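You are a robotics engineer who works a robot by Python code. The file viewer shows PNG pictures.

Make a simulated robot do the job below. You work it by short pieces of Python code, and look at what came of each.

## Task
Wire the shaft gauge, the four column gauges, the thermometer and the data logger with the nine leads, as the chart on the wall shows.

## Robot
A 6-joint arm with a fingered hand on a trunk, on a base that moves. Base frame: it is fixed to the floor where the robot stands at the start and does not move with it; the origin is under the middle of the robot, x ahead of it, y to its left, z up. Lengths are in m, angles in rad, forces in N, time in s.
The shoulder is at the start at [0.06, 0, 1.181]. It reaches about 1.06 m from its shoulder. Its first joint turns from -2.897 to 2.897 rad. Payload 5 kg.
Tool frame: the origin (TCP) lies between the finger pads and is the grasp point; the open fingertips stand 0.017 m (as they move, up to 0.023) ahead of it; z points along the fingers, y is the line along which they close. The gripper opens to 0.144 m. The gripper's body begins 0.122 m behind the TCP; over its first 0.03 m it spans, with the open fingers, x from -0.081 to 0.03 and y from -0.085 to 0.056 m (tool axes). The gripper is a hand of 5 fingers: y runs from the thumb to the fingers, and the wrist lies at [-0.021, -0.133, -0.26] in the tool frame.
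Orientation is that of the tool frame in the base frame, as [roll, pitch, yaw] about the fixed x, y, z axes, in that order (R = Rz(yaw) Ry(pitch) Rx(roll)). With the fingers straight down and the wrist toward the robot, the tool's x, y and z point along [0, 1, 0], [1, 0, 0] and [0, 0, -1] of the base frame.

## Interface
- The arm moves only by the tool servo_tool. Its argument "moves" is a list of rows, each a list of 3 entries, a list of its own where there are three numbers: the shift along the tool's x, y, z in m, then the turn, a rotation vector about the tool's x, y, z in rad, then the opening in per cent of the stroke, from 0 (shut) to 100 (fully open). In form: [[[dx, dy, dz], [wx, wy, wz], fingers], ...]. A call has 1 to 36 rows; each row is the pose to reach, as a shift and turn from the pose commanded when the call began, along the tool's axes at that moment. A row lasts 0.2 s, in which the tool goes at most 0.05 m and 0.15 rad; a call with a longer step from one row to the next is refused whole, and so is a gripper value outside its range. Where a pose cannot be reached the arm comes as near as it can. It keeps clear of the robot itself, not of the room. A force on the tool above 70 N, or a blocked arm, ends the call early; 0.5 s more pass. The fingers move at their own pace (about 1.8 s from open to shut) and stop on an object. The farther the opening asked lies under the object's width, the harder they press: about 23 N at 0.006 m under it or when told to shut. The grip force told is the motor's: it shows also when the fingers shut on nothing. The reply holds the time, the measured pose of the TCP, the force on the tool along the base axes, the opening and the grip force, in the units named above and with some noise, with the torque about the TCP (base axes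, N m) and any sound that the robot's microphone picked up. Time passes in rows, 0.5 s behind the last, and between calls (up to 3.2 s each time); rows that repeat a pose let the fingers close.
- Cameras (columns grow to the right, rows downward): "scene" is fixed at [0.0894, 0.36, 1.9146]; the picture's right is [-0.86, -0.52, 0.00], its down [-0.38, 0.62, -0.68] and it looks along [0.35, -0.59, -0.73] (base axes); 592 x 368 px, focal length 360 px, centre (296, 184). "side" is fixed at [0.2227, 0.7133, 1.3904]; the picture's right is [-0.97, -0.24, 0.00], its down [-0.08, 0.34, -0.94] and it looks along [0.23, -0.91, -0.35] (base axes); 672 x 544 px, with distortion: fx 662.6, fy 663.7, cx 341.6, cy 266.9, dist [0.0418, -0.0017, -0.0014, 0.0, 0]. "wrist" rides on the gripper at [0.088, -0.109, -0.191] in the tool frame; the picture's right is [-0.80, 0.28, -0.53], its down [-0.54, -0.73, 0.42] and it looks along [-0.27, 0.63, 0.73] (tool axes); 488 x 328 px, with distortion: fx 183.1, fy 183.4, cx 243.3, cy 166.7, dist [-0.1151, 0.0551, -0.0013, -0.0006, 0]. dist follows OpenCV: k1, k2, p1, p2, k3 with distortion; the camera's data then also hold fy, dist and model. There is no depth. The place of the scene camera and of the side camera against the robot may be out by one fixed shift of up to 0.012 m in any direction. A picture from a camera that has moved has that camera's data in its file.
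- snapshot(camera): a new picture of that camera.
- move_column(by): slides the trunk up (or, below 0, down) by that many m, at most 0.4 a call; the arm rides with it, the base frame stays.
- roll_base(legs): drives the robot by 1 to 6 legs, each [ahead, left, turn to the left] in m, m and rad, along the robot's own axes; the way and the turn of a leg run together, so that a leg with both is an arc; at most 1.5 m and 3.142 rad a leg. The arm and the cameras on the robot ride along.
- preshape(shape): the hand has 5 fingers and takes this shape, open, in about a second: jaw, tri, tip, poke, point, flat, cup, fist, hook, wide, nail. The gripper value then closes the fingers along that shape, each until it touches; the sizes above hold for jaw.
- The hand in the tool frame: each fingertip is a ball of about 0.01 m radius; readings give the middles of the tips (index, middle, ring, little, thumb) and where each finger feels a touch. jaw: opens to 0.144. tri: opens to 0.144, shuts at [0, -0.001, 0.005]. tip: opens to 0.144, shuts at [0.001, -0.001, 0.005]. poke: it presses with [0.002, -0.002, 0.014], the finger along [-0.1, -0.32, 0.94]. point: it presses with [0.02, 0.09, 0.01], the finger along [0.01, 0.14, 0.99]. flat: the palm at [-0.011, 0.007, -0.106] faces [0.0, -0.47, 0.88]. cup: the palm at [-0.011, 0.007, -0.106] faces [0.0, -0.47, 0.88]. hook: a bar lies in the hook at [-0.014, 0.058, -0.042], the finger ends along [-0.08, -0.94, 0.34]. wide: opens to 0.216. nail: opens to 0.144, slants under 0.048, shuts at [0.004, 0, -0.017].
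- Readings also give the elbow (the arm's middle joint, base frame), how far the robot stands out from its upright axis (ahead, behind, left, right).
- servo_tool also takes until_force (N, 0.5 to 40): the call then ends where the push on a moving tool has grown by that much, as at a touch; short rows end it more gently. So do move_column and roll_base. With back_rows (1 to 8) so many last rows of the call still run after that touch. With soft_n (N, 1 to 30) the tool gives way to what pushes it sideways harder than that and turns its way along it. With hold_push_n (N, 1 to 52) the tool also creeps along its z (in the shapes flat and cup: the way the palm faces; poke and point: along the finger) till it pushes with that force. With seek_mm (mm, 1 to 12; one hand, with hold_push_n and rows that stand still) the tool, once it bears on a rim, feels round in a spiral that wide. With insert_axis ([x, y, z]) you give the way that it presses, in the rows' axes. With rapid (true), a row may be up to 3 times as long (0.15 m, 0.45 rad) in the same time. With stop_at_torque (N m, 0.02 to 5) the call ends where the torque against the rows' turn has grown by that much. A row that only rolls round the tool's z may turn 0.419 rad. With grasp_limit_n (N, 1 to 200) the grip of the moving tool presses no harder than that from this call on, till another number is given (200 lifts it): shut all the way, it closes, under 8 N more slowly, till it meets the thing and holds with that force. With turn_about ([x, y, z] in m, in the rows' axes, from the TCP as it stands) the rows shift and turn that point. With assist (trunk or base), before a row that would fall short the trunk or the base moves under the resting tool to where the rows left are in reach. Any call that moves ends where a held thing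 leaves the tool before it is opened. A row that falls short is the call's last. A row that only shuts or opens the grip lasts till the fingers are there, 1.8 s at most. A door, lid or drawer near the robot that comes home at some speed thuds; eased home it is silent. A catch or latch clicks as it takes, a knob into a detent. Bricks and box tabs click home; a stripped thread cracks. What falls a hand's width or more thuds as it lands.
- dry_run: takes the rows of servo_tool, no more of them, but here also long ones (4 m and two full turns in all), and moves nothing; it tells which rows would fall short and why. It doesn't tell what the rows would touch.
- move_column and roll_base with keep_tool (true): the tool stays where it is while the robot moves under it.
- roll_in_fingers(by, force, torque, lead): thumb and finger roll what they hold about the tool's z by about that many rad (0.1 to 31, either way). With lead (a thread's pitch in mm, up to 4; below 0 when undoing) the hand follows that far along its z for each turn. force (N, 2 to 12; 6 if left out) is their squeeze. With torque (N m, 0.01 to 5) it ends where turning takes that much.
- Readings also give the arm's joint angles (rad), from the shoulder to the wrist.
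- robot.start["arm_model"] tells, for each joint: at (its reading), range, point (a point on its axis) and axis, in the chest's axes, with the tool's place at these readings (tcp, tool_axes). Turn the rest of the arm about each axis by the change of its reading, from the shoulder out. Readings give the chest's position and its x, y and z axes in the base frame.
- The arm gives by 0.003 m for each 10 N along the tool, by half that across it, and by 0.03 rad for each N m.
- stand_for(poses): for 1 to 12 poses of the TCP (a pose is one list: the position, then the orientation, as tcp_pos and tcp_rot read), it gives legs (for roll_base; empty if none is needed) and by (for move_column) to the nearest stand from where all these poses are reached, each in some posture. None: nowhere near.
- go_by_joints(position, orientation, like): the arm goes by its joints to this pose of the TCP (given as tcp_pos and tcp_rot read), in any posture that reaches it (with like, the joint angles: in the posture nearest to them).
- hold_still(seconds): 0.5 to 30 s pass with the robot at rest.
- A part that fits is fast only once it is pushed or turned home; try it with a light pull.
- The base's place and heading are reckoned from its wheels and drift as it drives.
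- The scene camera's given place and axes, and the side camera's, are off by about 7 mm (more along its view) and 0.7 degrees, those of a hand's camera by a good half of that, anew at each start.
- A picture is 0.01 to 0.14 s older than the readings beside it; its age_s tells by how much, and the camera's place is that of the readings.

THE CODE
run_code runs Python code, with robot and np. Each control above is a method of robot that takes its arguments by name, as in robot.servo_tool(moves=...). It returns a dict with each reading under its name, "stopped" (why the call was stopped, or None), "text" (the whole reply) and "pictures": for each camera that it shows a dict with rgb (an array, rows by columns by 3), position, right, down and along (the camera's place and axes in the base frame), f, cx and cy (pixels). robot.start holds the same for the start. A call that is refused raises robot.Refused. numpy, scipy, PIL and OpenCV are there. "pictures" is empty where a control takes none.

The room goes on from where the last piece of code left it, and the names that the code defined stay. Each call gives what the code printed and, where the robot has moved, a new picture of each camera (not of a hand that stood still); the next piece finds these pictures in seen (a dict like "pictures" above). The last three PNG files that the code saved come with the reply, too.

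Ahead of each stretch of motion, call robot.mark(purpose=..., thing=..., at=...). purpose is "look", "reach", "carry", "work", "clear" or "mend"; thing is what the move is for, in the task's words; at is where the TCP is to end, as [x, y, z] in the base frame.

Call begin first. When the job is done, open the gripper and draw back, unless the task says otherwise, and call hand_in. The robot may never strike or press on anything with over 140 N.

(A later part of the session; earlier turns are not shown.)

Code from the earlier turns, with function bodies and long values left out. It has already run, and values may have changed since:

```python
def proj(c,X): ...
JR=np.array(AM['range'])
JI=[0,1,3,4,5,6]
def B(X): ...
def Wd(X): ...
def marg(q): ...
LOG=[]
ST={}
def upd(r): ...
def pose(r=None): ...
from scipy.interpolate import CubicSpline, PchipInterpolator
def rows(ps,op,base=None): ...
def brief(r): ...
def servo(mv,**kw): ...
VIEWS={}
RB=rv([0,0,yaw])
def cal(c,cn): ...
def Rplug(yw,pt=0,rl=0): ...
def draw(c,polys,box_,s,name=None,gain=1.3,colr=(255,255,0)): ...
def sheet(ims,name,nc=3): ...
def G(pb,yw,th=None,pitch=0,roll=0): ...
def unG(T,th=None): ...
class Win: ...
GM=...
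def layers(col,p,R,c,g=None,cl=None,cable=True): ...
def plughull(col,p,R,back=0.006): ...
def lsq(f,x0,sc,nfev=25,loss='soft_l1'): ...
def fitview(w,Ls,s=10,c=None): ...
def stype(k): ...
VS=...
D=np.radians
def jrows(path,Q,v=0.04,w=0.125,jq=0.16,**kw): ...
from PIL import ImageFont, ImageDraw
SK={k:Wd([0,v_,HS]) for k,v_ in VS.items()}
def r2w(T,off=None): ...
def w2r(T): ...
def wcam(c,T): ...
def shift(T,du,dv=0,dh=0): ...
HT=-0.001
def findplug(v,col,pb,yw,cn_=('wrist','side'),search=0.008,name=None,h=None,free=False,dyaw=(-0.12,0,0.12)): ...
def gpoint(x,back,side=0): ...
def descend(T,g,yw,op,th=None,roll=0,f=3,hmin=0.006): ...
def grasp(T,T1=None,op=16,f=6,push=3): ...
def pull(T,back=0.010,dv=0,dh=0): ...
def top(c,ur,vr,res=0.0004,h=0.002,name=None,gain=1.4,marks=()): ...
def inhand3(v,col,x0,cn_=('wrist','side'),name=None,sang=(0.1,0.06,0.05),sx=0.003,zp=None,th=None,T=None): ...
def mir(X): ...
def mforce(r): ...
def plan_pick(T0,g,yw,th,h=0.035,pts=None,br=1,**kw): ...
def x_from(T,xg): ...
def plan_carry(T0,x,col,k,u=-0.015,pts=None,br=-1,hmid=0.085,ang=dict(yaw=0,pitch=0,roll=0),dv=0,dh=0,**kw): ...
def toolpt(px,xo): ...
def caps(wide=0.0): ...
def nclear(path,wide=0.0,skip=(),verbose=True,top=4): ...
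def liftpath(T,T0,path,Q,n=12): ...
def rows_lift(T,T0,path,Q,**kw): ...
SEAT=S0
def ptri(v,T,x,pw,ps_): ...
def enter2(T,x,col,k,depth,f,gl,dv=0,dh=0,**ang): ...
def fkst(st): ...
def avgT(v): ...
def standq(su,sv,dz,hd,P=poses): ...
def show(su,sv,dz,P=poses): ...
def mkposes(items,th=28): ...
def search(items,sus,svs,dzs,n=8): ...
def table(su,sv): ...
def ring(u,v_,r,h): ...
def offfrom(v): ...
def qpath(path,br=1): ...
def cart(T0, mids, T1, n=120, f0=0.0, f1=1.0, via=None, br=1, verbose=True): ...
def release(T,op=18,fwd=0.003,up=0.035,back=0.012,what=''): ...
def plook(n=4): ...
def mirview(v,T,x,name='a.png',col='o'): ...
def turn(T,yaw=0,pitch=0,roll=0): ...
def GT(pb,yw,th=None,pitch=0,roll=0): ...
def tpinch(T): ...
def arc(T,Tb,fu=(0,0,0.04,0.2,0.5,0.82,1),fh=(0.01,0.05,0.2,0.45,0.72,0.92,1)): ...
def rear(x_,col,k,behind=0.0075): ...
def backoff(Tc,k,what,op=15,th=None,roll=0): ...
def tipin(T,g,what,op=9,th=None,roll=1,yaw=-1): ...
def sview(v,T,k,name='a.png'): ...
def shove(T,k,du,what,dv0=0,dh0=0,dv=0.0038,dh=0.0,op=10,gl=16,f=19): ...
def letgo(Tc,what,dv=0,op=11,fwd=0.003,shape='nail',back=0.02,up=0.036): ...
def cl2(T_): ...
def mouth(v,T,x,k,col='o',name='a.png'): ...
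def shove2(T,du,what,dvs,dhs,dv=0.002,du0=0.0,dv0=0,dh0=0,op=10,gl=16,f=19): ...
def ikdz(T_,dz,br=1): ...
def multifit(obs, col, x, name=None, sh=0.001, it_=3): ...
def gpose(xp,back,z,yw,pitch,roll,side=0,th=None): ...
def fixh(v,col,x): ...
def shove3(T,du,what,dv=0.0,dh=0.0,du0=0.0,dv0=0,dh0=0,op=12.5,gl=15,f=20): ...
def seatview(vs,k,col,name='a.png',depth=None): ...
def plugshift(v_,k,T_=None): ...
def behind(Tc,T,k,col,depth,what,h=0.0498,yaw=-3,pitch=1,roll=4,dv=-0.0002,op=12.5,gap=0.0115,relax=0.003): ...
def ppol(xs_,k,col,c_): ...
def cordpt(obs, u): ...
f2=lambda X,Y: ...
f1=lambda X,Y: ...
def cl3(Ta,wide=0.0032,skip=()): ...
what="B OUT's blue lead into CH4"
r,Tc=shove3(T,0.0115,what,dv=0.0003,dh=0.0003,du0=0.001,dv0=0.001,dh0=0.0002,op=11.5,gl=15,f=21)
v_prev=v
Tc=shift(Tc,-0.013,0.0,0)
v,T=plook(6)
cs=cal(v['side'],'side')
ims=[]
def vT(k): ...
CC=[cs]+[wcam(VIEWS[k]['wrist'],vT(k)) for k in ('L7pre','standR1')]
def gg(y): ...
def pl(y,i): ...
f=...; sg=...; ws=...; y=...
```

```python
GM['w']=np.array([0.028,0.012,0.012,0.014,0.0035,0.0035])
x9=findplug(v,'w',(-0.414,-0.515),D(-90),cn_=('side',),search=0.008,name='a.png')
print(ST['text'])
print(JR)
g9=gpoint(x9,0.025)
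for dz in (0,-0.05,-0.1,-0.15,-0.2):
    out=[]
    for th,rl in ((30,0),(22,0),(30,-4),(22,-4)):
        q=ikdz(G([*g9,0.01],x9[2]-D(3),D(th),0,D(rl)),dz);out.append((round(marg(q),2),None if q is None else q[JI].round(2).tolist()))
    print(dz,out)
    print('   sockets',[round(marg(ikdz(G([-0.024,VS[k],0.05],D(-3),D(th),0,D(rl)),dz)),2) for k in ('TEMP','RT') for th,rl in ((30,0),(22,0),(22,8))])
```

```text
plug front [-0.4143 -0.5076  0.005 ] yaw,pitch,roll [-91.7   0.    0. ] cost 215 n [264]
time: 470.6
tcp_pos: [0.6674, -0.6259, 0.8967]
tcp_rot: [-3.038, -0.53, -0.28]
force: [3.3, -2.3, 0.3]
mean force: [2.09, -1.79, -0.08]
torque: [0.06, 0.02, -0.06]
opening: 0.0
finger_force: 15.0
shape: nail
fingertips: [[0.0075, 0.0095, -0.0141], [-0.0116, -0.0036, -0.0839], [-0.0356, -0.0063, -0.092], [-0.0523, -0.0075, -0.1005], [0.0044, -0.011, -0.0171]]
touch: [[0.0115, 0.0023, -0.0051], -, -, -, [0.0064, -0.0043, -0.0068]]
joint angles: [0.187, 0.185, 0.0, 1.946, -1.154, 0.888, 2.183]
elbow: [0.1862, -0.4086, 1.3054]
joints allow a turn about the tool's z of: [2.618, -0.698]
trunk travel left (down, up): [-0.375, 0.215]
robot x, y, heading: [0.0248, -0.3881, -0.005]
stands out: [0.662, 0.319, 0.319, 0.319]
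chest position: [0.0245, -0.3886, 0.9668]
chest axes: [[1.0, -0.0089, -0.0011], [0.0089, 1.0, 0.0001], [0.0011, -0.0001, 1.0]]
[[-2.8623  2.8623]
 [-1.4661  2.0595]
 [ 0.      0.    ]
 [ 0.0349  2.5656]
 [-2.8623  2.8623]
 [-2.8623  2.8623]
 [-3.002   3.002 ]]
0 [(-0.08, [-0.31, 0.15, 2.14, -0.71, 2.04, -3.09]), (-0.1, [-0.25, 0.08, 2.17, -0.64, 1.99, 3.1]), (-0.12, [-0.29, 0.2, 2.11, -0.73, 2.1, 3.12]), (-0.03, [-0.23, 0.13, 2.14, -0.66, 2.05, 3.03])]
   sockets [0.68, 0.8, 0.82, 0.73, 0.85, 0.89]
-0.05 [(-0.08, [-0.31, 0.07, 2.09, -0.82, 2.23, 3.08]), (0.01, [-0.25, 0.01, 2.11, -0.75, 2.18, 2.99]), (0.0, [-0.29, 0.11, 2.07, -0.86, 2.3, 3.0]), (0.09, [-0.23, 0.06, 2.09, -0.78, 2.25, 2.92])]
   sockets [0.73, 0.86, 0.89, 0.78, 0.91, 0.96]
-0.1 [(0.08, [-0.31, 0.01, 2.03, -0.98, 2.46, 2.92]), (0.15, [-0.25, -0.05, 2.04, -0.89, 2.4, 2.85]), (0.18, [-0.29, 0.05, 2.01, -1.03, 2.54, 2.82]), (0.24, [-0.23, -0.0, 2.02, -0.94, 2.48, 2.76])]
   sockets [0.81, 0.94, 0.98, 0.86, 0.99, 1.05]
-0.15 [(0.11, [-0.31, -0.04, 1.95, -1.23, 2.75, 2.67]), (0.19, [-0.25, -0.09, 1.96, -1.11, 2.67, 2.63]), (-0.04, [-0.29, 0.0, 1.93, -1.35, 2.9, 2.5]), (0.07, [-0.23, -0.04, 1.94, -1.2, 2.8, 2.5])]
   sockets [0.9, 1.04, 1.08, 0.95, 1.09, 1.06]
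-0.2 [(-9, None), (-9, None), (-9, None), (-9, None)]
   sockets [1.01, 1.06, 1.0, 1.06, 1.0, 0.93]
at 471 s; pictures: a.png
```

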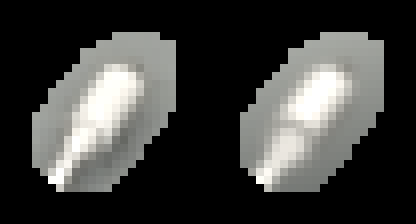

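```python
for dz in (0.05,0,-0.1):
  for br in (1,-1):
    print('dz',dz,'br',br)
    for (u,vv) in ((-0.41,-0.065),(-0.39,-0.42),(-0.37,-0.5),(-0.33,-0.48),(-0.30,-0.5),(-0.36,-0.58),(-0.28,-0.45)):
        out=[]
        for yw in (88,100,115,130,145):
            q=ikdz(G([u,vv,0.01],D(yw),D(24),0,0),dz,br);out.append(round(marg(q),2))
        print('  ',u,vv,out,None if q is None else q[JI].round(2))
```

```text
dz 0.05 br 1
   -0.41 -0.065 [0.25, 0.21, 0.19, 0.23, 0.32] [-0.69  0.16  2.24  1.26  0.47 -1.31]
   -0.39 -0.42 [-0.44, -0.37, -0.25, -0.13, 0.0] [ 0.35 -0.12  2.57  0.61  1.19 -1.98]
   -0.37 -0.5 [-0.34, -0.25, -0.12, 0.0, 0.12] [ 0.58 -0.01  2.44  0.43  1.34 -2.13]
   -0.33 -0.48 [-0.27, -0.17, -0.05, 0.08, 0.21] [ 0.48  0.07  2.35  0.49  1.29 -2.06]
   -0.3 -0.5 [-0.17, -0.08, 0.05, 0.19, 0.32] [ 0.51  0.15  2.25  0.46  1.32 -2.06]
   -0.36 -0.58 [-0.2, -0.1, 0.03, 0.15, 0.26] [ 0.76  0.11  2.3   0.28  1.46 -2.25]
   -0.28 -0.45 [-0.15, -0.06, 0.06, 0.2, 0.33] [ 0.37  0.16  2.23  0.56  1.24 -1.96]
dz 0.05 br -1
   -0.41 -0.065 [0.25, 0.21, 0.19, 0.23, 0.32] [-0.69  0.16  2.24 -1.65 -0.47  2.07]
   -0.39 -0.42 [-0.44, -0.37, -0.25, -0.13, 0.0] [ 0.35 -0.12  2.57 -1.88 -1.19  1.82]
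   -0.37 -0.5 [-0.34, -0.25, -0.12, 0.0, 0.12] [ 0.58 -0.01  2.44 -1.96 -1.34  1.76]
   -0.33 -0.48 [-0.27, -0.17, -0.05, 0.08, 0.21] [ 0.48  0.07  2.35 -1.93 -1.29  1.8 ]
   -0.3 -0.5 [-0.17, -0.08, 0.05, 0.19, 0.32] [ 0.51  0.15  2.25 -1.94 -1.32  1.82]
   -0.36 -0.58 [-0.2, -0.1, 0.03, 0.15, 0.26] [ 0.76  0.11  2.3  -2.02 -1.46  1.73]
   -0.28 -0.45 [-0.15, -0.06, 0.06, 0.2, 0.33] [ 0.37  0.16  2.23 -1.9  -1.24  1.86]
dz 0 br 1
   -0.41 -0.065 [0.29, 0.24, 0.23, 0.27, 0.36] [-0.69  0.06  2.21  0.97  0.52 -1.02]
   -0.39 -0.42 [-0.36, -0.3, -0.19, -0.08, 0.04] [ 0.35 -0.25  2.52  0.49  1.32 -1.87]
   -0.37 -0.5 [-0.28, -0.19, -0.07, 0.05, 0.16] [ 0.58 -0.12  2.4   0.34  1.47 -2.06]
   -0.33 -0.48 [-0.21, -0.12, -0.0, 0.12, 0.25] [ 0.48 -0.04  2.32  0.4   1.41 -1.98]
   -0.3 -0.5 [-0.12, -0.03, 0.09, 0.22, 0.35] [ 0.51  0.05  2.21  0.38  1.44 -2.  ]
   -0.36 -0.58 [-0.14, -0.05, 0.07, 0.19, 0.3] [ 0.76  0.01  2.27  0.2   1.6  -2.22]
   -0.28 -0.45 [-0.1, -0.02, 0.1, 0.23, 0.37] [ 0.37  0.07  2.2   0.47  1.34 -1.89]
dz 0 br -1
   -0.41 -0.065 [0.29, 0.24, 0.23, 0.27, 0.36] [-0.69  0.06  2.21 -1.91 -0.52  2.38]
   -0.39 -0.42 [-0.36, -0.3, -0.19, -0.08, 0.04] [ 0.35 -0.25  2.52 -1.91 -1.32  2.01]
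   -0.37 -0.5 [-0.28, -0.19, -0.07, 0.05, 0.16] [ 0.58 -0.12  2.4  -1.95 -1.47  1.93]
   -0.33 -0.48 [-0.21, -0.12, -0.0, 0.12, 0.25] [ 0.48 -0.04  2.32 -1.93 -1.41  1.96]
   -0.3 -0.5 [-0.12, -0.03, 0.09, 0.22, 0.35] [ 0.51  0.05  2.21 -1.94 -1.44  1.97]
   -0.36 -0.58 [-0.14, -0.05, 0.07, 0.19, 0.3] [ 0.76  0.01  2.27 -1.99 -1.6   1.87]
   -0.28 -0.45 [-0.1, -0.02, 0.1, 0.23, 0.37] [ 0.37  0.07  2.2  -1.91 -1.34  2.01]
dz -0.1 br 1
   -0.41 -0.065 [0.41, 0.37, 0.36, 0.4, 0.48] [-0.69 -0.08  2.09  0.56  0.71 -0.66]
   -0.39 -0.42 [-0.13, -0.09, -0.01, 0.08, 0.19] [ 0.35 -0.41  2.38  0.31  1.59 -1.74]
   -0.37 -0.5 [-0.08, -0.01, 0.09, 0.19, 0.3] [ 0.58 -0.27  2.27  0.18  1.75 -1.98]
   -0.33 -0.48 [-0.02, 0.05, 0.15, 0.26, 0.38] [ 0.48 -0.18  2.19  0.25  1.66 -1.88]
   -0.3 -0.5 [0.05, 0.12, 0.23, 0.35, 0.47] [ 0.51 -0.08  2.09  0.24  1.68 -1.91]
   -0.36 -0.58 [0.03, 0.11, 0.22, 0.32, 0.42] [ 0.76 -0.13  2.14  0.05  1.88 -2.18]
   -0.28 -0.45 [0.07, 0.13, 0.24, 0.36, 0.49] [ 0.37 -0.07  2.08  0.32  1.57 -1.77]
dz -0.1 br -1
   -0.41 -0.065 [0.32, 0.25, -0.15, 0.06, 0.16] [-0.69 -0.08  2.09 -2.21 -0.71  2.85]
   -0.39 -0.42 [-0.13, -0.09, -0.01, 0.08, 0.19] [ 0.35 -0.41  2.38 -1.89 -1.59  2.34]
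   -0.37 -0.5 [-0.08, -0.01, 0.09, 0.19, 0.3] [ 0.58 -0.27  2.27 -1.88 -1.75  2.24]
   -0.33 -0.48 [-0.02, 0.05, 0.15, 0.26, 0.38] [ 0.48 -0.18  2.19 -1.89 -1.66  2.26]
   -0.3 -0.5 [0.05, 0.12, 0.23, 0.35, 0.47] [ 0.51 -0.08  2.09 -1.89 -1.68  2.25]
   -0.36 -0.58 [0.03, 0.11, 0.22, 0.32, 0.42] [ 0.76 -0.13  2.14 -1.89 -1.88  2.16]
   -0.28 -0.45 [-0.02, 0.13, 0.24, 0.36, 0.49] [ 0.37 -0.07  2.08 -1.9  -1.57  2.3 ]
at 471 s; pictures: none, as the robot has not moved
```

```python
def drag(X,path,mass):
    X=X.copy();n=len(X);L=np.linalg.norm(np.diff(X,axis=0),axis=1);tr=[X[-1].copy()]
    for tgt in path:
        d=np.tile(tgt-X[0],(n,1));E=np.diff(X,axis=0);ln=np.linalg.norm(E,axis=1);E/=ln[:,None]
        A=np.zeros((n-1+2,2*n));b=np.zeros(n+1)
        for i in range(n-1): A[i,2*i:2*i+2]=-E[i];A[i,2*i+2:2*i+4]=E[i];b[i]=L[i]-ln[i]
        A[n-1,0]=1;A[n,1]=1;b[n-1:]=tgt-X[0]
        for it in range(8):
            wi=np.repeat((np.linalg.norm(d,axis=1)+1e-5)/mass,2)
            d=(wi*(A.T@np.linalg.solve((A*wi)@A.T+1e-14*np.eye(n+1),b))).reshape(n,2)
        X+=d;tr.append(X[-1].copy())
    return X,np.array(tr)
X0=np.c_[np.full(21,-0.413),np.r_[np.linspace(-0.485,-0.068,20),-0.04]];mass=np.r_[np.full(5,0.05),np.ones(14),4,4]
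I=top(cal(v['scene'],'scene'),(-0.47,0.02),(0.05,-0.95),res=0.0008);dd=ImageDraw.Draw(I);px=lambda P:[((0.05-p[1])/0.0008,(0.02-p[0])/0.0008) for p in P]
for col,pts in (((255,0,0),[(-0.413,-0.485),(-0.33,-0.62),(-0.2,-0.76),(-0.11,-0.805),(-0.04,-0.81)]),((0,255,0),[(-0.413,-0.485),(-0.375,-0.64),(-0.28,-0.775),(-0.13,-0.812),(-0.04,-0.81)])):
    P_=np.array(pts);s=np.r_[0,np.cumsum(np.linalg.norm(np.diff(P_,axis=0),axis=1))];pp=PchipInterpolator(s,P_)(np.arange(0,s[-1],0.003))
    X,tr=drag(X0,pp,mass);e=X[-1]-X[-2];print(X[-1].round(3),np.degrees(np.arctan2(e[1],e[0])).round(0),tr[:,0].min())
    dd.line(px(X),fill=col,width=3);dd.line(px(pp),fill=col);dd.line(px(tr),fill=(255,255,0))
I.save('a.png')
```

```text
[-0.413 -0.043] 90.0 -0.413
[-0.413 -0.043] 90.0 -0.413
at 471 s; pictures: a.png
```

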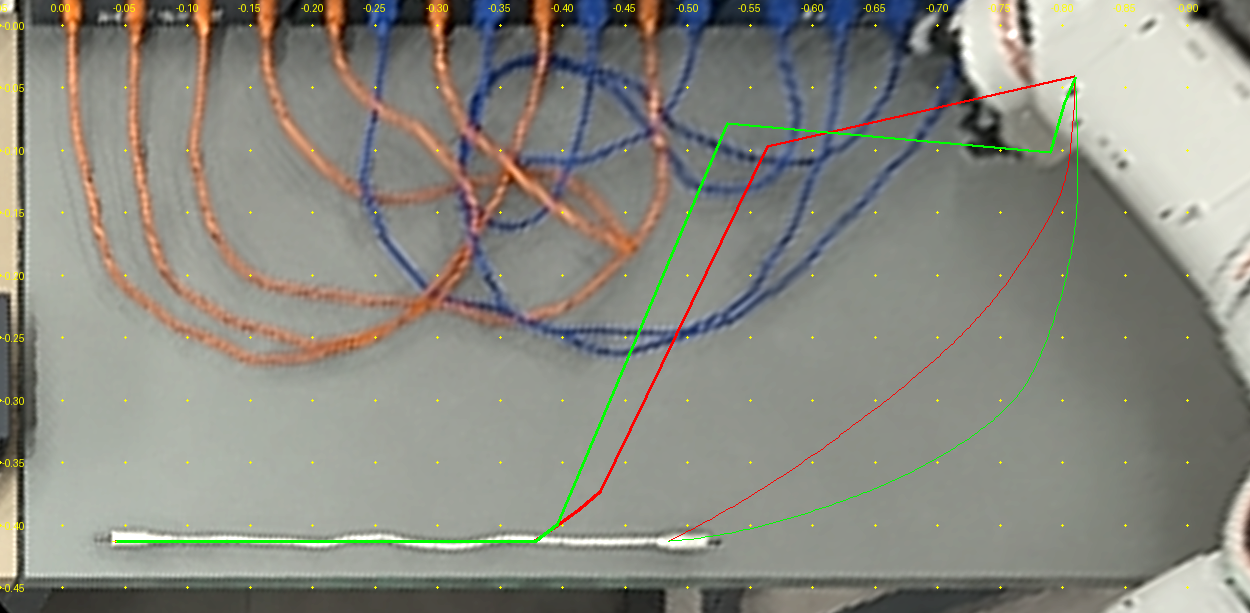

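```python
def drag2(X,path):
    X=X.copy();L=np.linalg.norm(np.diff(X,axis=0),axis=1);tr=[]
    for t in path:
        X[0]=t
        for i in range(1,len(X)):
            e=X[i]-X[i-1];X[i]=X[i-1]+e/np.linalg.norm(e)*L[i-1]
        tr.append(X[-1].copy())
    return X,np.array(tr)
I=top(cal(v['scene'],'scene'),(-0.47,0.02),(0.05,-0.95),res=0.0008);dd=ImageDraw.Draw(I)
for col,pts in (((255,0,0),[(-0.413,-0.485),(-0.33,-0.62),(-0.2,-0.76),(-0.11,-0.805),(-0.04,-0.81)]),((0,255,0),[(-0.413,-0.485),(-0.385,-0.65),(-0.29,-0.79),(-0.13,-0.815),(-0.04,-0.81)])):
    P_=np.array(pts);s=np.r_[0,np.cumsum(np.linalg.norm(np.diff(P_,axis=0),axis=1))];pp=PchipInterpolator(s,P_)(np.arange(0,s[-1],0.003))
    for n in (2,4):
        X,tr=drag2(np.c_[np.full(n+1,-0.413),np.r_[np.linspace(-0.485,-0.068,n),-0.04]],pp);e=X[-1]-X[-2];print(col,n,X[-1].round(3),np.degrees(np.arctan2(e[1],e[0])).round(0))
        dd.line(px(X),fill=col,width=3);dd.line(px(tr),fill=(255,255,0))
    dd.line(px(pp),fill=col)
I.save('a.png')
```

```text
(255, 0, 0) 2 [-0.312 -0.457] 123.0
(255, 0, 0) 4 [-0.342 -0.504] 116.0
(0, 255, 0) 2 [-0.341 -0.482] 127.0
(0, 255, 0) 4 [-0.366 -0.55 ] 114.0
at 471 s; pictures: a.png
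```

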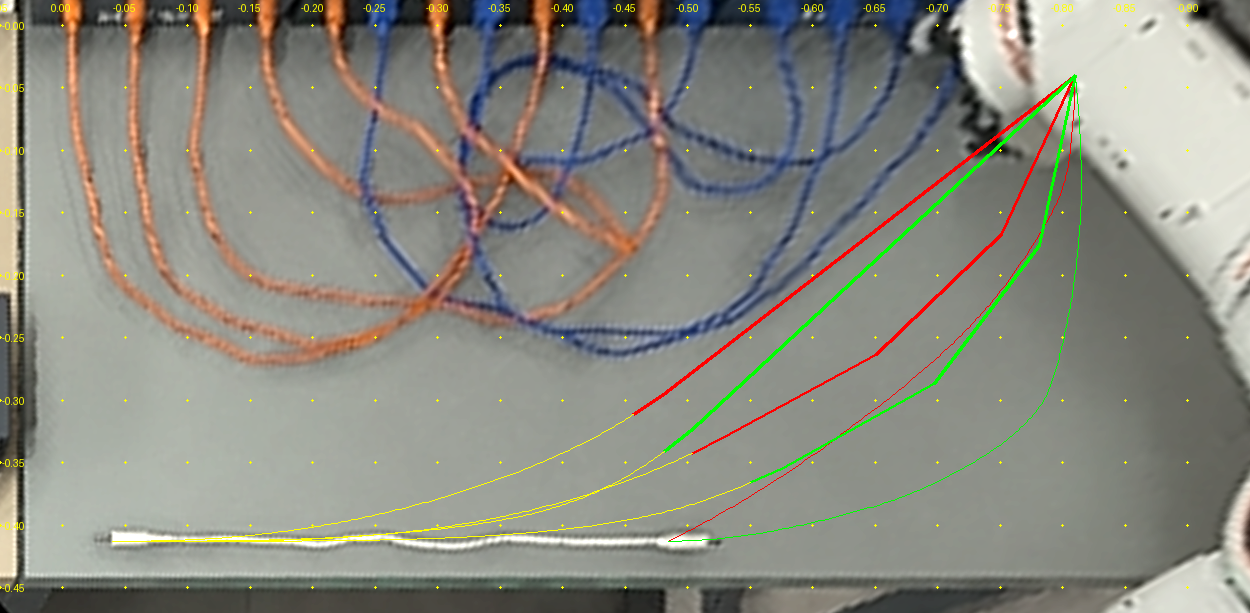

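```python
for i,l in enumerate(LOG):
    if 120<l['time']<222:
        Tl=r2w(pose(l));a,b=unG(Tl)
        print(i,l['time'],a.round(4),b.round(1),(np.array(l['force'])@RB).round(1),l['opening'],l['finger_force'],l['shape'],(l['stopped'] or '')[:18],'SNAP' if 'snap' in l['text'] else '')
print(SK['TEMP'],SK['RT'],SK['CH4'],SK['P1'],stype('RT'))
```

```text
57 121.8 [-0.0461 -0.2333  0.0493] [ -3.  -10.    0.3] [-0.5 -0.2  0.8] 0.0101 8.6 nail  
58 124.0 [-0.0285 -0.233   0.0495] [ -1.5 -10.5   0.1] [-2.  -1.6  0.6] 0.0101 19.9 nail stopped in row 7:  
59 125.8 [-0.0209 -0.2322  0.0481] [ -1.7 -10.4   0. ] [-14.1  -1.3   1.7] 0.0104 19.9 nail  SNAP
60 126.8 [-0.0227 -0.2295  0.0505] [ -1.4 -10.4   0.2] [ 7.3  0.5 -1.6] 0.0091 19.9 nail  
61 128.6 [-0.0365 -0.2317  0.0835] [ -1.5 -10.5   0.1] [-0.1  0.5  0.3] 0.0254 0.0 nail  
62 132.1 [-0.1969 -0.2011  0.0353] [ 84.5 -10.1  -0.2] [ 1.4  0.2 -0.1] 0.0192 0.0 nail  
63 134.6 [-0.1954 -0.2     0.0099] [84.2 -9.8  1.6] [ 0.5 -0.2  0.3] 0.0208 0.0 nail stopped in row 10: 
64 136.7 [-0.1958 -0.1999  0.0096] [84.2 -9.8  1.6] [ 1.3 -0.2  2.1] 0.0051 4.0 nail  
65 139.9 [-0.1051 -0.1166  0.0827] [ 26.1 -17.2   2.6] [-0.8 -0.1 -0.2] 0.0045 3.0 nail  
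66 141.6 [-0.0422 -0.0969  0.052 ] [-2.2 -9.1 -2.9] [-0.1 -0.2  0. ] 0.0043 3.0 nail  
67 143.0 [-0.0262 -0.094   0.0512] [-2.7 -9.8 -3.2] [-2.1 -0.  -0.6] 0.0039 2.9 nail  
68 145.2 [-0.0177 -0.0935  0.052 ] [-2.6 -9.8 -3.3] [-10.2   0.6   0.3] 0.0026 14.5 nail  
69 146.4 [-0.0133 -0.0944  0.052 ] [-2.6 -9.9 -3.2] [-9.1  0.1 -1.2] 0.0027 18.3 nail  
70 148.3 [-0.031  -0.0971  0.0444] [ -4.9  -7.1 -10.4] [0.  1.2 0.2] 0.0186 0.0 nail  
71 150.2 [-0.0256 -0.0941  0.0443] [ -4.9  -6.9 -10. ] [-0.7 -0.2 -0.2] 0.0059 13.6 nail  
72 151.9 [-0.0206 -0.0952  0.046 ] [ -4.9  -6.8 -10.1] [-12.9  -0.8   0.7] 0.0062 13.4 nail  SNAP
73 153.0 [-0.0245 -0.0943  0.0466] [-5.2 -7.1 -9.6] [5.3 1.4 0.5] 0.0055 13.8 nail  
74 154.7 [-0.0369 -0.0946  0.0799] [-5.1 -6.9 -9.6] [ 1.  -0.1  0.7] 0.0219 0.0 nail  
75 158.6 [-0.223  -0.1249  0.035 ] [83.6 -5.1 -0. ] [0.2 0.1 0.2] 0.0217 0.1 nail  
76 161.1 [-0.2201 -0.1261  0.0105] [87.6 -4.8  0.5] [0.  1.1 0.3] 0.0189 7.6 nail stopped in row 10: 
77 163.1 [-0.2215 -0.1269  0.0104] [87.6 -4.8  0.5] [-0.2  0.3  1.9] 0.0064 4.8 nail  
78 166.3 [-0.1125 -0.0572  0.0838] [ 31.1 -12.8   6.5] [ 0.4 -0.4 -0.4] 0.0061 4.6 nail  
79 168.2 [-0.0411 -0.046   0.0498] [-3.  -6.9 -1.2] [-0.2  0.4 -0.1] 0.0061 3.9 nail  
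80 169.7 [-0.0265 -0.0427  0.0507] [-2.9 -8.7 -1.2] [-2.4  1.2  0.1] 0.0039 9.2 nail  
81 171.3 [-0.0183 -0.0421  0.051 ] [-2.9 -8.7 -1.2] [-9.2  0.  -0.4] 0.0038 19.0 nail  SNAP
82 172.4 [-0.0227 -0.042   0.0533] [-2.9 -8.5 -1.1] [ 3.6 -0.4 -1.9] 0.0021 19.2 nail  
83 174.1 [-0.0338 -0.0431  0.089 ] [-2.9 -8.5 -1.1] [0.4 0.1 0.8] 0.0223 0.1 nail  
84 178.0 [-0.2925 -0.1985  0.0362] [84.1 -5.1 -0. ] [ 0.3 -0.5 -0.3] 0.0194 0.0 nail  
85 180.4 [-0.2893 -0.1961  0.0104] [84.7 -4.8  0.5] [ 0.3 -0.6  0.7] 0.021 0.1 nail stopped in row 10: 
86 182.7 [-0.2895 -0.196   0.0109] [84.6 -4.8  0.5] [-1.3  1.4  3. ] 0.0057 4.3 nail  
87 187.8 [-0.0437  0.0085  0.0489] [-1.7 -6.5 -1.3] [-0.5  0.4  0.1] 0.0052 3.2 nail  
88 189.0 [-0.0317  0.0047  0.0521] [-1.7 -7.  -1. ] [ 0.4 -0.2 -0.7] 0.0051 3.0 nail  
89 190.2 [-0.0275  0.0068  0.0533] [-1.8 -7.1 -1.1] [-2.2 -0.2  0.4] 0.0052 3.3 nail  
90 191.4 [-0.0254  0.005   0.0516] [-1.6 -7.1 -1. ] [-1.8 -0.6 -0.3] 0.0052 4.0 nail  
91 193.0 [-0.0174  0.0064  0.0509] [-1.9 -7.  -1. ] [-12.9  -0.7  -0.4] 0.0039 19.1 nail  
92 194.0 [-0.0161  0.0074  0.0505] [-1.9 -7.1 -1. ] [-8.2 -2.3 -0.9] 0.0028 19.8 nail  SNAP
93 195.1 [-0.0174  0.0058  0.0527] [-1.7 -7.  -0.8] [ 6.4  0.2 -2.4] 0.0021 20.0 nail  
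94 196.8 [-0.0299  0.008   0.089 ] [-1.7 -7.  -1. ] [-0.3  0.5  0.1] 0.0238 0.1 nail  
95 202.8 [-0.4525  0.2218  0.3549] [86.4 -2.1 -0. ] [0.2 1.2 0.3] 0.0241 0.0 nail  
96 205.3 [-0.3605 -0.1613  0.3545] [85.9 -2.2  0. ] [ 0.  -0.2  0.1] 0.0241 0.0 nail  
97 209.2 [-0.3611 -0.1601  0.0746] [85.8 -2.1  0. ] [-0.1 -0.  -0.2] 0.0241 0.1 nail  
98 210.6 [-0.3618 -0.1586  0.0242] [86.9 -1.  -0. ] [-0.6  0.5 -1.2] 0.0241 0.0 nail  
99 212.6 [-0.3644 -0.1567  0.0109] [87.4 -0.2 -0. ] [0.3 0.2 1.7] 0.0232 0.0 nail stopped in row 7:  
100 215.1 [-0.3632 -0.1581  0.0102] [87.4 -0.2 -0. ] [ 0.2 -1.4  4.1] 0.0117 6.5 nail  
101 217.0 [-0.3641 -0.1575  0.0541] [87.4 -0.2 -0. ] [-0.5  0.5 -0.5] 0.0102 8.9 nail  
102 221.4 [-0.0478 -0.3202  0.0508] [-3.6 -1.   1.7] [0.4 0.5 0.4] 0.0097 8.6 nail  
[ 0.7021 -0.6708  0.906 ] [ 0.6883 -0.7547  0.906 ] [ 0.7094 -0.6264  0.906 ] [0.8196 0.0451 0.906 ] w
at 471 s; pictures: none, as the robot has not moved
```

```python
xg=np.array([-0.4138,-0.5125,D(-90.5),0.005,0,0]);g_=gpoint(xg,0.025)
for dz in (-0.09,-0.1,-0.11,-0.12,-0.13):
  for rl in (0,-1.5):
    out=[]
    for (du,dv,h,yw) in ((0,0,0.009,-93),(0,0,0.035,-93),(0.02,-0.05,0.06,-85),(0.06,-0.14,0.07,-70)):
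        q=ikdz(G([g_[0]+du,g_[1]+dv,h],D(yw),None,0,D(rl)),dz);out.append((round(marg(q),2),None if q is None else q[[5,6]].round(2).tolist()))
    print(dz,rl,out)
```

```text
-0.09 0 [(0.06, [2.4, 2.94]), (0.17, [2.53, 2.84]), (0.25, [2.61, 2.56]), (0.49, [2.37, 2.34])]
-0.09 -1.5 [(0.1, [2.43, 2.9]), (0.2, [2.56, 2.8]), (0.22, [2.64, 2.52]), (0.46, [2.4, 2.32])]
-0.1 0 [(0.1, [2.45, 2.9]), (0.21, [2.59, 2.79]), (0.19, [2.67, 2.5]), (0.45, [2.42, 2.3])]
-0.1 -1.5 [(0.14, [2.48, 2.87]), (0.24, [2.62, 2.75]), (0.15, [2.71, 2.45]), (0.42, [2.45, 2.27])]
-0.11 0 [(0.14, [2.5, 2.86]), (0.22, [2.65, 2.74]), (0.12, [2.74, 2.44]), (0.4, [2.46, 2.26])]
-0.11 -1.5 [(0.18, [2.53, 2.83]), (0.18, [2.68, 2.69]), (0.08, [2.79, 2.38]), (0.37, [2.49, 2.23])]
-0.12 0 [(0.18, [2.55, 2.82]), (0.15, [2.71, 2.68]), (0.04, [2.82, 2.36]), (0.36, [2.5, 2.21])]
-0.12 -1.5 [(0.22, [2.58, 2.78]), (0.11, [2.76, 2.63]), (-0.02, [2.88, 2.29]), (0.33, [2.54, 2.18])]
-0.13 0 [(0.23, [2.61, 2.77]), (0.07, [2.79, 2.61]), (-0.06, [2.93, 2.25]), (0.31, [2.55, 2.16])]
-0.13 -1.5 [(0.22, [2.64, 2.73]), (0.02, [2.84, 2.55]), (-0.17, [3.03, 2.13]), (0.28, [2.58, 2.12])]
at 471 s; pictures: none, as the robot has not moved
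```

```python
Tp=G([g_[0],g_[1],0.034+0.10],D(-93),None,0,D(-0.5))
T0=shift(Tc,-0.005,0,0.02)
path,Q=cart(T0,[(-0.10,-0.67,0.10),(-0.25,-0.59,0.13)],Tp,f0=0.08,f1=1.0)
ps=[shift(Tc,0,0,0.003),shift(Tc,-0.0015,0,0.01),T0]+jrows(path,Q,r0=1)
mv=rows(ps,[7.5,9]+[13.5]*(len(ps)-2),Tc);tx=robot.dry_run(moves=mv)['text'];print(len(mv),tx)
print(Q[::12][:,JI].round(2))
```

```text
clear [(('ip', 'logger'), 0.038, 0), (('thumb', 'logger'), 0.038, 0), (('idx', 'logger'), 0.04, 0), (('dip', 'logger'), 0.043, 0), (('pip', 'logger'), 0.055, 0)]
plug clear mm [(('idx', 'CH4'), 16.4, 0), (('thumb', 'CH4'), 17.9, 0), (('thumb', 'CH3'), 22.6, 0), (('idx2', 'CH4'), 34.7, 0)]
qmin [-0.31 -0.07  1.95 -1.3   0.91  2.09] qmax [ 0.19  0.14  2.07 -1.1   2.59  2.78]
20 every row is in reach
fingertips at the last pose, as now bent (base frame): [[0.318, -0.375, 0.997], [0.341, -0.326, 1.047], [0.35, -0.304, 1.043], [0.356, -0.286, 1.041], [0.338, -0.374, 0.997]]
[[ 0.19  0.14  1.95 -1.13  0.91  2.13]
 [ 0.17  0.03  2.03 -1.12  0.97  2.1 ]
 [ 0.1  -0.04  2.06 -1.17  1.17  2.17]
 [ 0.01 -0.06  2.07 -1.22  1.41  2.24]
 [-0.09 -0.06  2.05 -1.26  1.67  2.31]
 [-0.16 -0.03  2.01 -1.29  1.92  2.37]
 [-0.21 -0.    1.98 -1.3   2.14  2.43]
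 [-0.24  0.02  1.95 -1.29  2.32  2.5 ]
 [-0.26  0.02  1.95 -1.25  2.47  2.57]
 [-0.28  0.01  1.97 -1.19  2.56  2.67]]
at 471 s; pictures: scene, wrist, side
```

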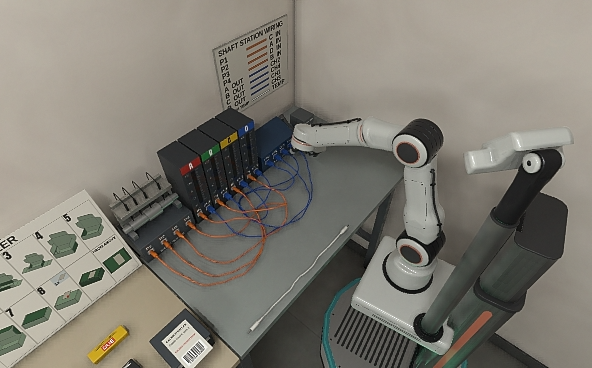

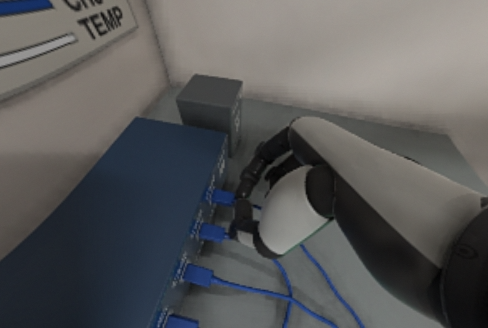

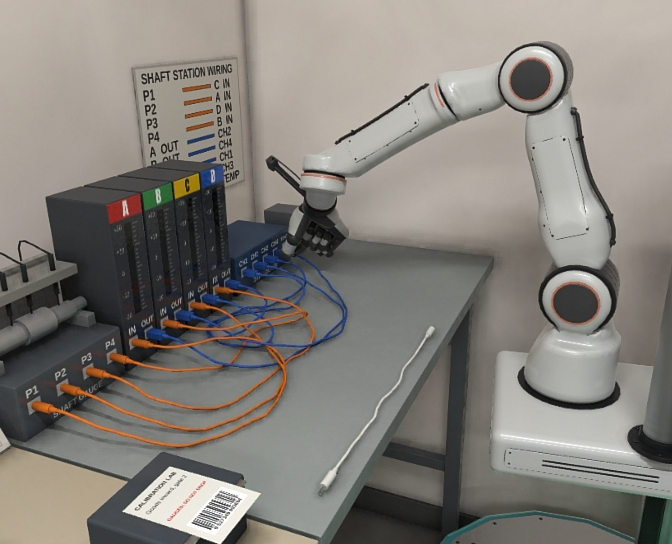

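```python
robot.mark(purpose='clear',thing="plug in CH4",at=[float(a) for a in w2r(Tc)[0]])
r=servo(rows([Tc],7.5,Tc))
robot.mark(purpose='reach',thing="right plug of the white lead",at=[float(a) for a in w2r(G([*g_,0.010],D(-93),None,0,D(-0.5)))[0]])
r=servo(mv)
Tq=r2w(pose());print(unG(Tq))
assert unG(Tq)[0][2]>0.128
r=upd(robot.move_column(by=-0.10));brief(r)
v,T=plook();print(unG(T))
xg=findplug(v,'w',xg[:2],xg[2],cn_=('wrist',),search=0.004,name='a.png')
print(gpoint(xg,0.025))
draw(cal(v['side'],'side'),[],(190,190,340,310),8,name='b.png',gain=1.5)
```

```text
t 471.9 stop None B [-0.0426 -0.6862  0.0356] F(b) [0.1812 0.1311 0.2   ] T [ 0.0016 -0.0099  0.    ] op 0.0107 ff 0.2 q [ 0.187  0.183  1.95  -1.155  0.887  2.183]
   > mean force: [1.02, -0.92, -0.46]
   > joints allow a turn about the tool's z of: [2.618, -0.698]
t 476.9 stop None B [-0.4197 -0.4953  0.1192] F(b) [ 0.4271 -0.1326 -1.    ] T [-0.0131  0.0181  0.01  ] op 0.0181 ff 0.0 q [-0.314 -0.01   1.986 -1.124  2.618  2.763]
   > joints allow a turn about the tool's z of: [0.175, -0.349]
(array([-0.416 , -0.4855,  0.1364]), array([-92.8178,  -0.0083,  -0.6816]))
t 478.7 stop None B [-0.4175 -0.4957  0.019 ] F(b) [ 0.1149 -0.0825  0.5   ] T [-0.0411  0.0034  0.    ] op 0.0181 ff 0.0 q [-0.314 -0.01   1.988 -1.121  2.613  2.766]
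(array([-0.4129, -0.4869,  0.0363]), array([-92.8218,   0.0218,  -0.601 ]))
plug front [-0.4104 -0.5112  0.005 ] yaw,pitch,roll [-87.3   0.    0. ] cost 122 n [322]
[-0.4116 -0.4863]
at 479 s; pictures: scene, wrist, side, a.png, b.png
```

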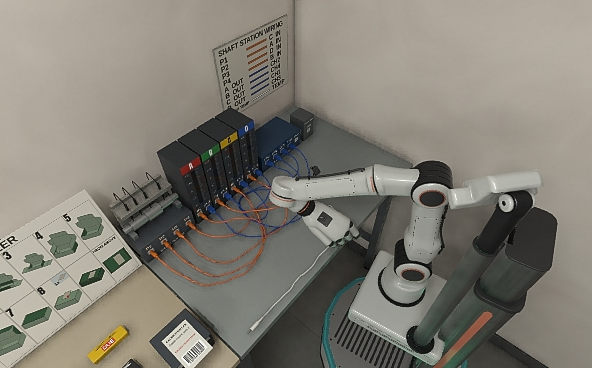

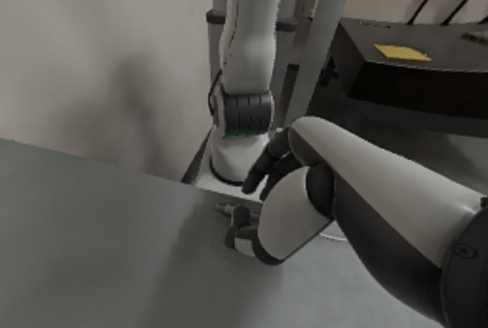

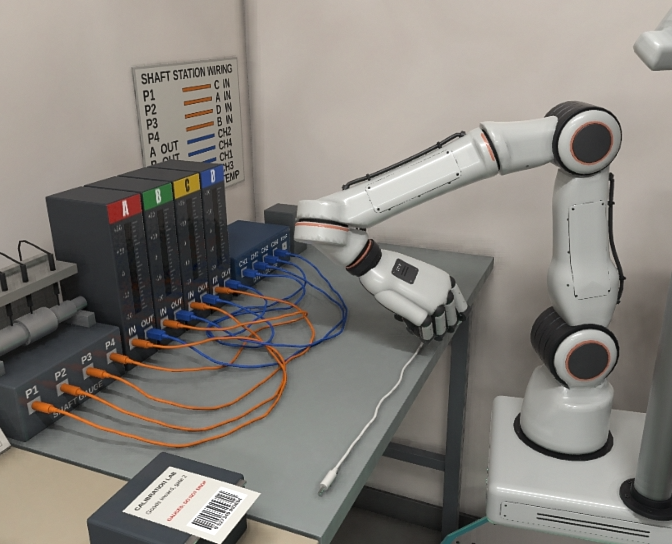

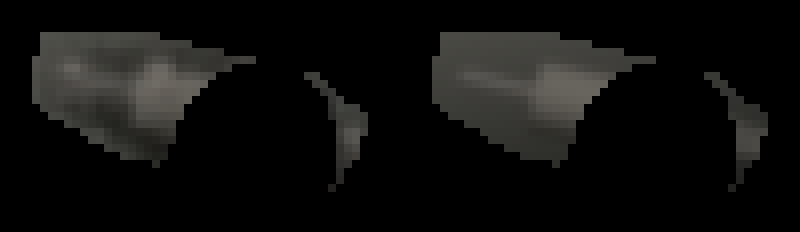

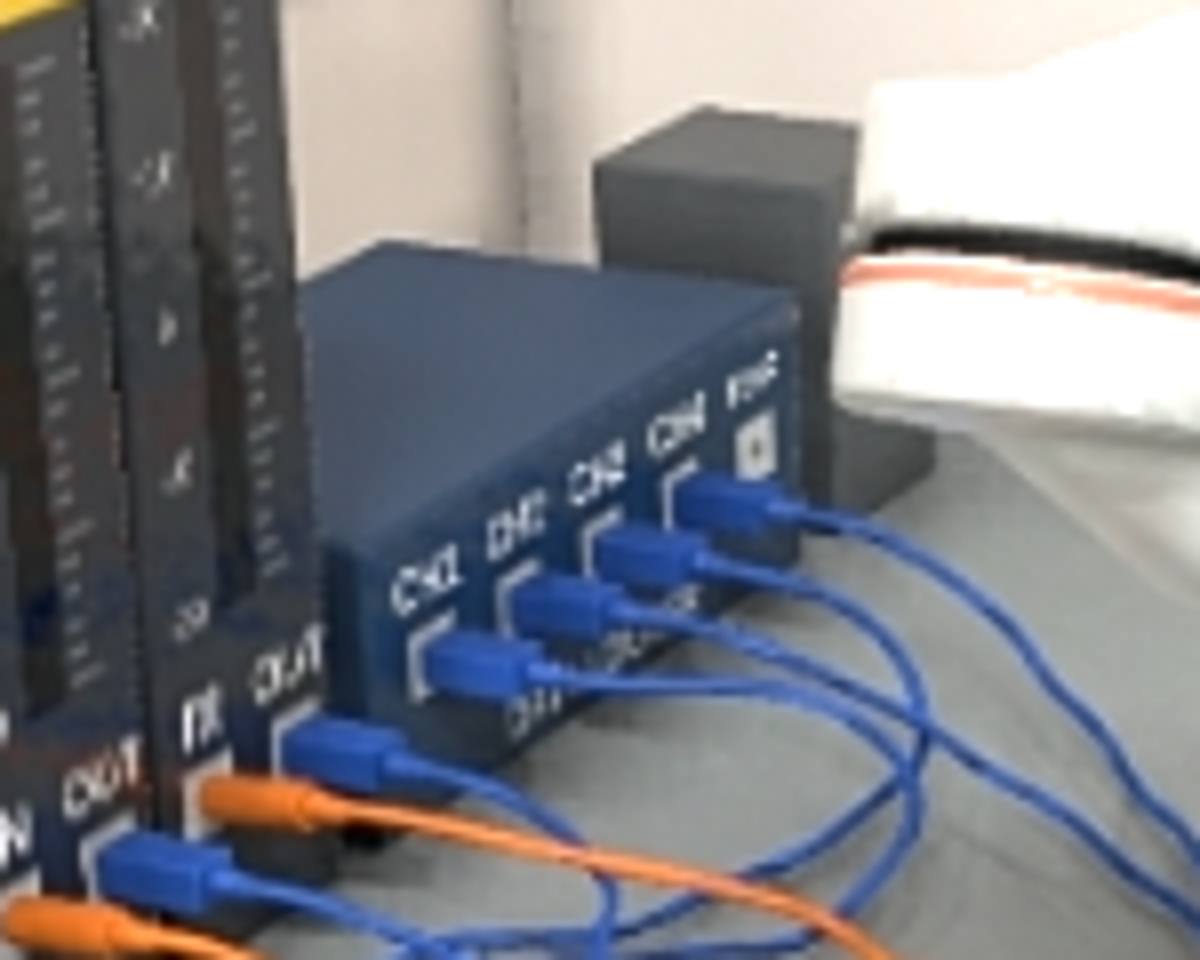

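```python
g_=np.array([-0.412,-0.487])
r=descend(T,g_,D(-92),13.5,roll=D(-0.5),f=3)
v,T=plook(6);print(unG(T))
xg2=findplug(v,'w',xg[:2],D(-89.5),cn_=('wrist',),search=0,name='a.png')
print(gpoint(xg2,0.025),(x_from(T,xg2)[:3]*1000).round(1),np.degrees(x_from(T,xg2)[3:]).round(1),r['fingertips'][0],r['fingertips'][4])
draw(wcam(v['wrist'],T),[],(195,170,275,235),12,name='b.png',gain=2.2)
```

```text
t 481.2 stop stopped in row 10: the force on the tool changed by as much as was asked; the commanded pose now lies on the row's line, as far along as the tool got B [-0.417  -0.4944 -0.0061] F(b) [-0.2475 -0.3446  0.2   ] T [-0.0214  0.0066 -0.04  ] op 0.0183 ff 0.1 q [-0.316  0.016  2.025 -1.018  2.477  2.871]
   > touch: [-, -, -, -, [-0.003, -0.0236, -0.0067]]
   > joints allow a turn about the tool's z of: [0.0, -3.142]
   > stopped in row 10: the force on the tool changed by as much as was asked; the commanded pose now lies on the row's line, as far along as the tool got
(array([-0.4122, -0.4864,  0.0107]), array([-92.3026,   0.1377,  -0.6568]))
plug front [-0.4102 -0.5106  0.005 ] yaw,pitch,roll [-88.6   0.    0. ] cost 399 n [596]
[-0.4108 -0.4857] [24.1  3.1 -5.8] [ 3.8 -0.1  0.7] [0.0043, 0.0199, -0.0165] [0.0039, -0.0212, -0.0177]
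at 481 s; pictures: scene, wrist, side, a.png, b.png
```

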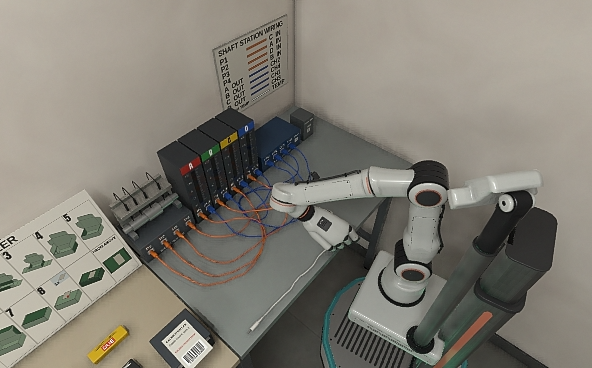

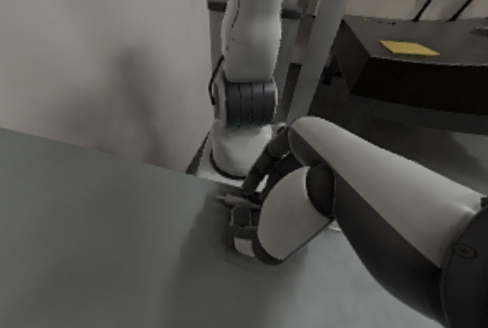

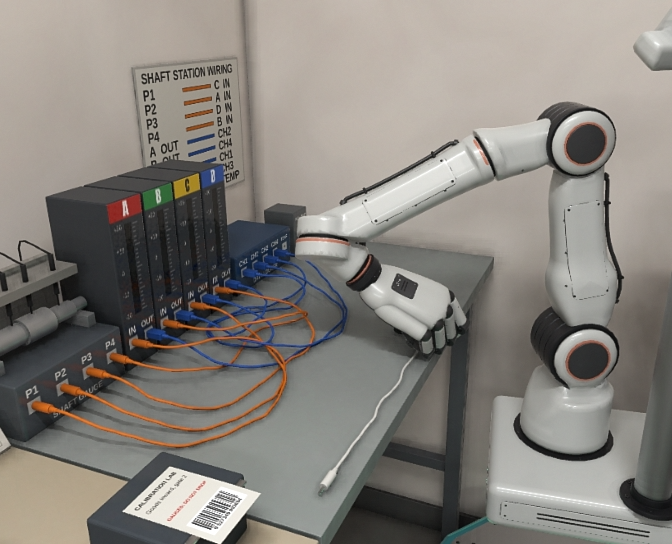

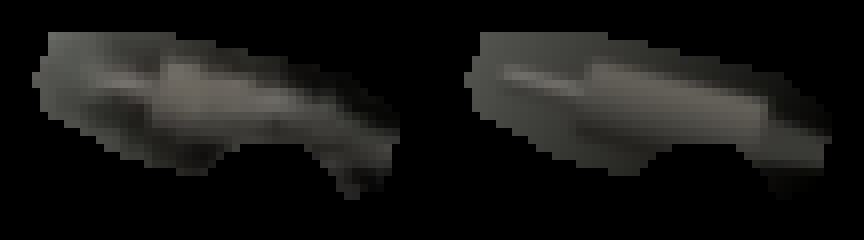

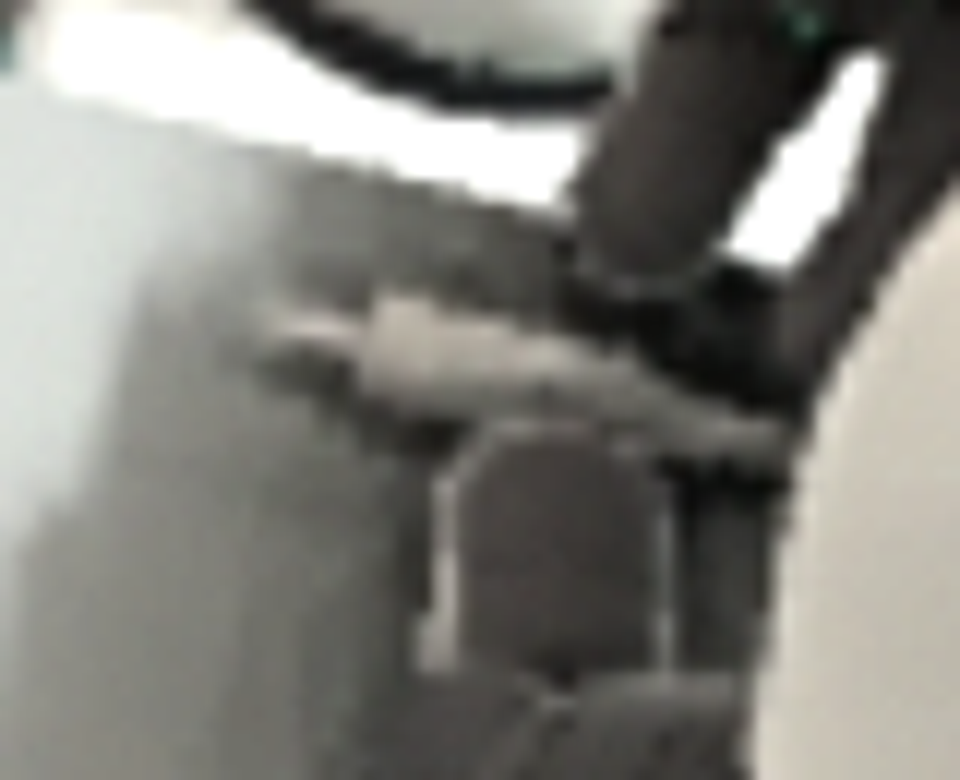

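```python
xg=xg2
g_=gpoint(xg,0.0238);ub,e_=unG(T)
T1=G([g_[0]-0.0004,g_[1],ub[2]],D(-92.2),None,0,D(-0.4))
r=grasp(T,T1,op=13.5,f=4)
v,T=plook(6);print(unG(T))
x0=x_from(T,xg);print((x0[:3]*1000).round(1),np.degrees(x0[3:]).round(1))
x=inhand3(v,'w',x0,cn_=('wrist',),name='a.png')
draw(wcam(v['wrist'],T),[],(195,170,275,235),12,name='b.png',gain=2.2)
vg9=v
```

```text
t 483.1 stop None B [-0.4159 -0.4949 -0.0073] F(b) [0.0825 0.1149 3.    ] T [ 0.0032 -0.0197  0.02  ] op 0.0045 ff 3.9 q [-0.318  0.01   2.028 -1.011  2.463  2.875]
   > mean force: [-0.11, 0.26, 2.08]
   > touch: [[0.0027, 0.004, -0.0128], -, -, -, [0.0001, -0.0091, -0.0115]]
   > joints allow a turn about the tool's z of: [0.0, -3.142]
[0.0051, 0.0109, -0.0157] [0.0029, -0.0134, -0.0183]
(array([-0.4109, -0.4873,  0.0097]), array([-91.8189,  -0.1434,  -0.2695]))
[23.3  1.5 -4.6] [3.3 0.2 0.3]
in hand mm [24.5  2.  -6.9] [6.1 0.5 0.3] at pinch y,z [-0.6 -7.1] prior [-0.3 -7.7] shift [0. 0. 0.] cost 292
at 483 s; pictures: scene, wrist, side, a.png, b.png
```

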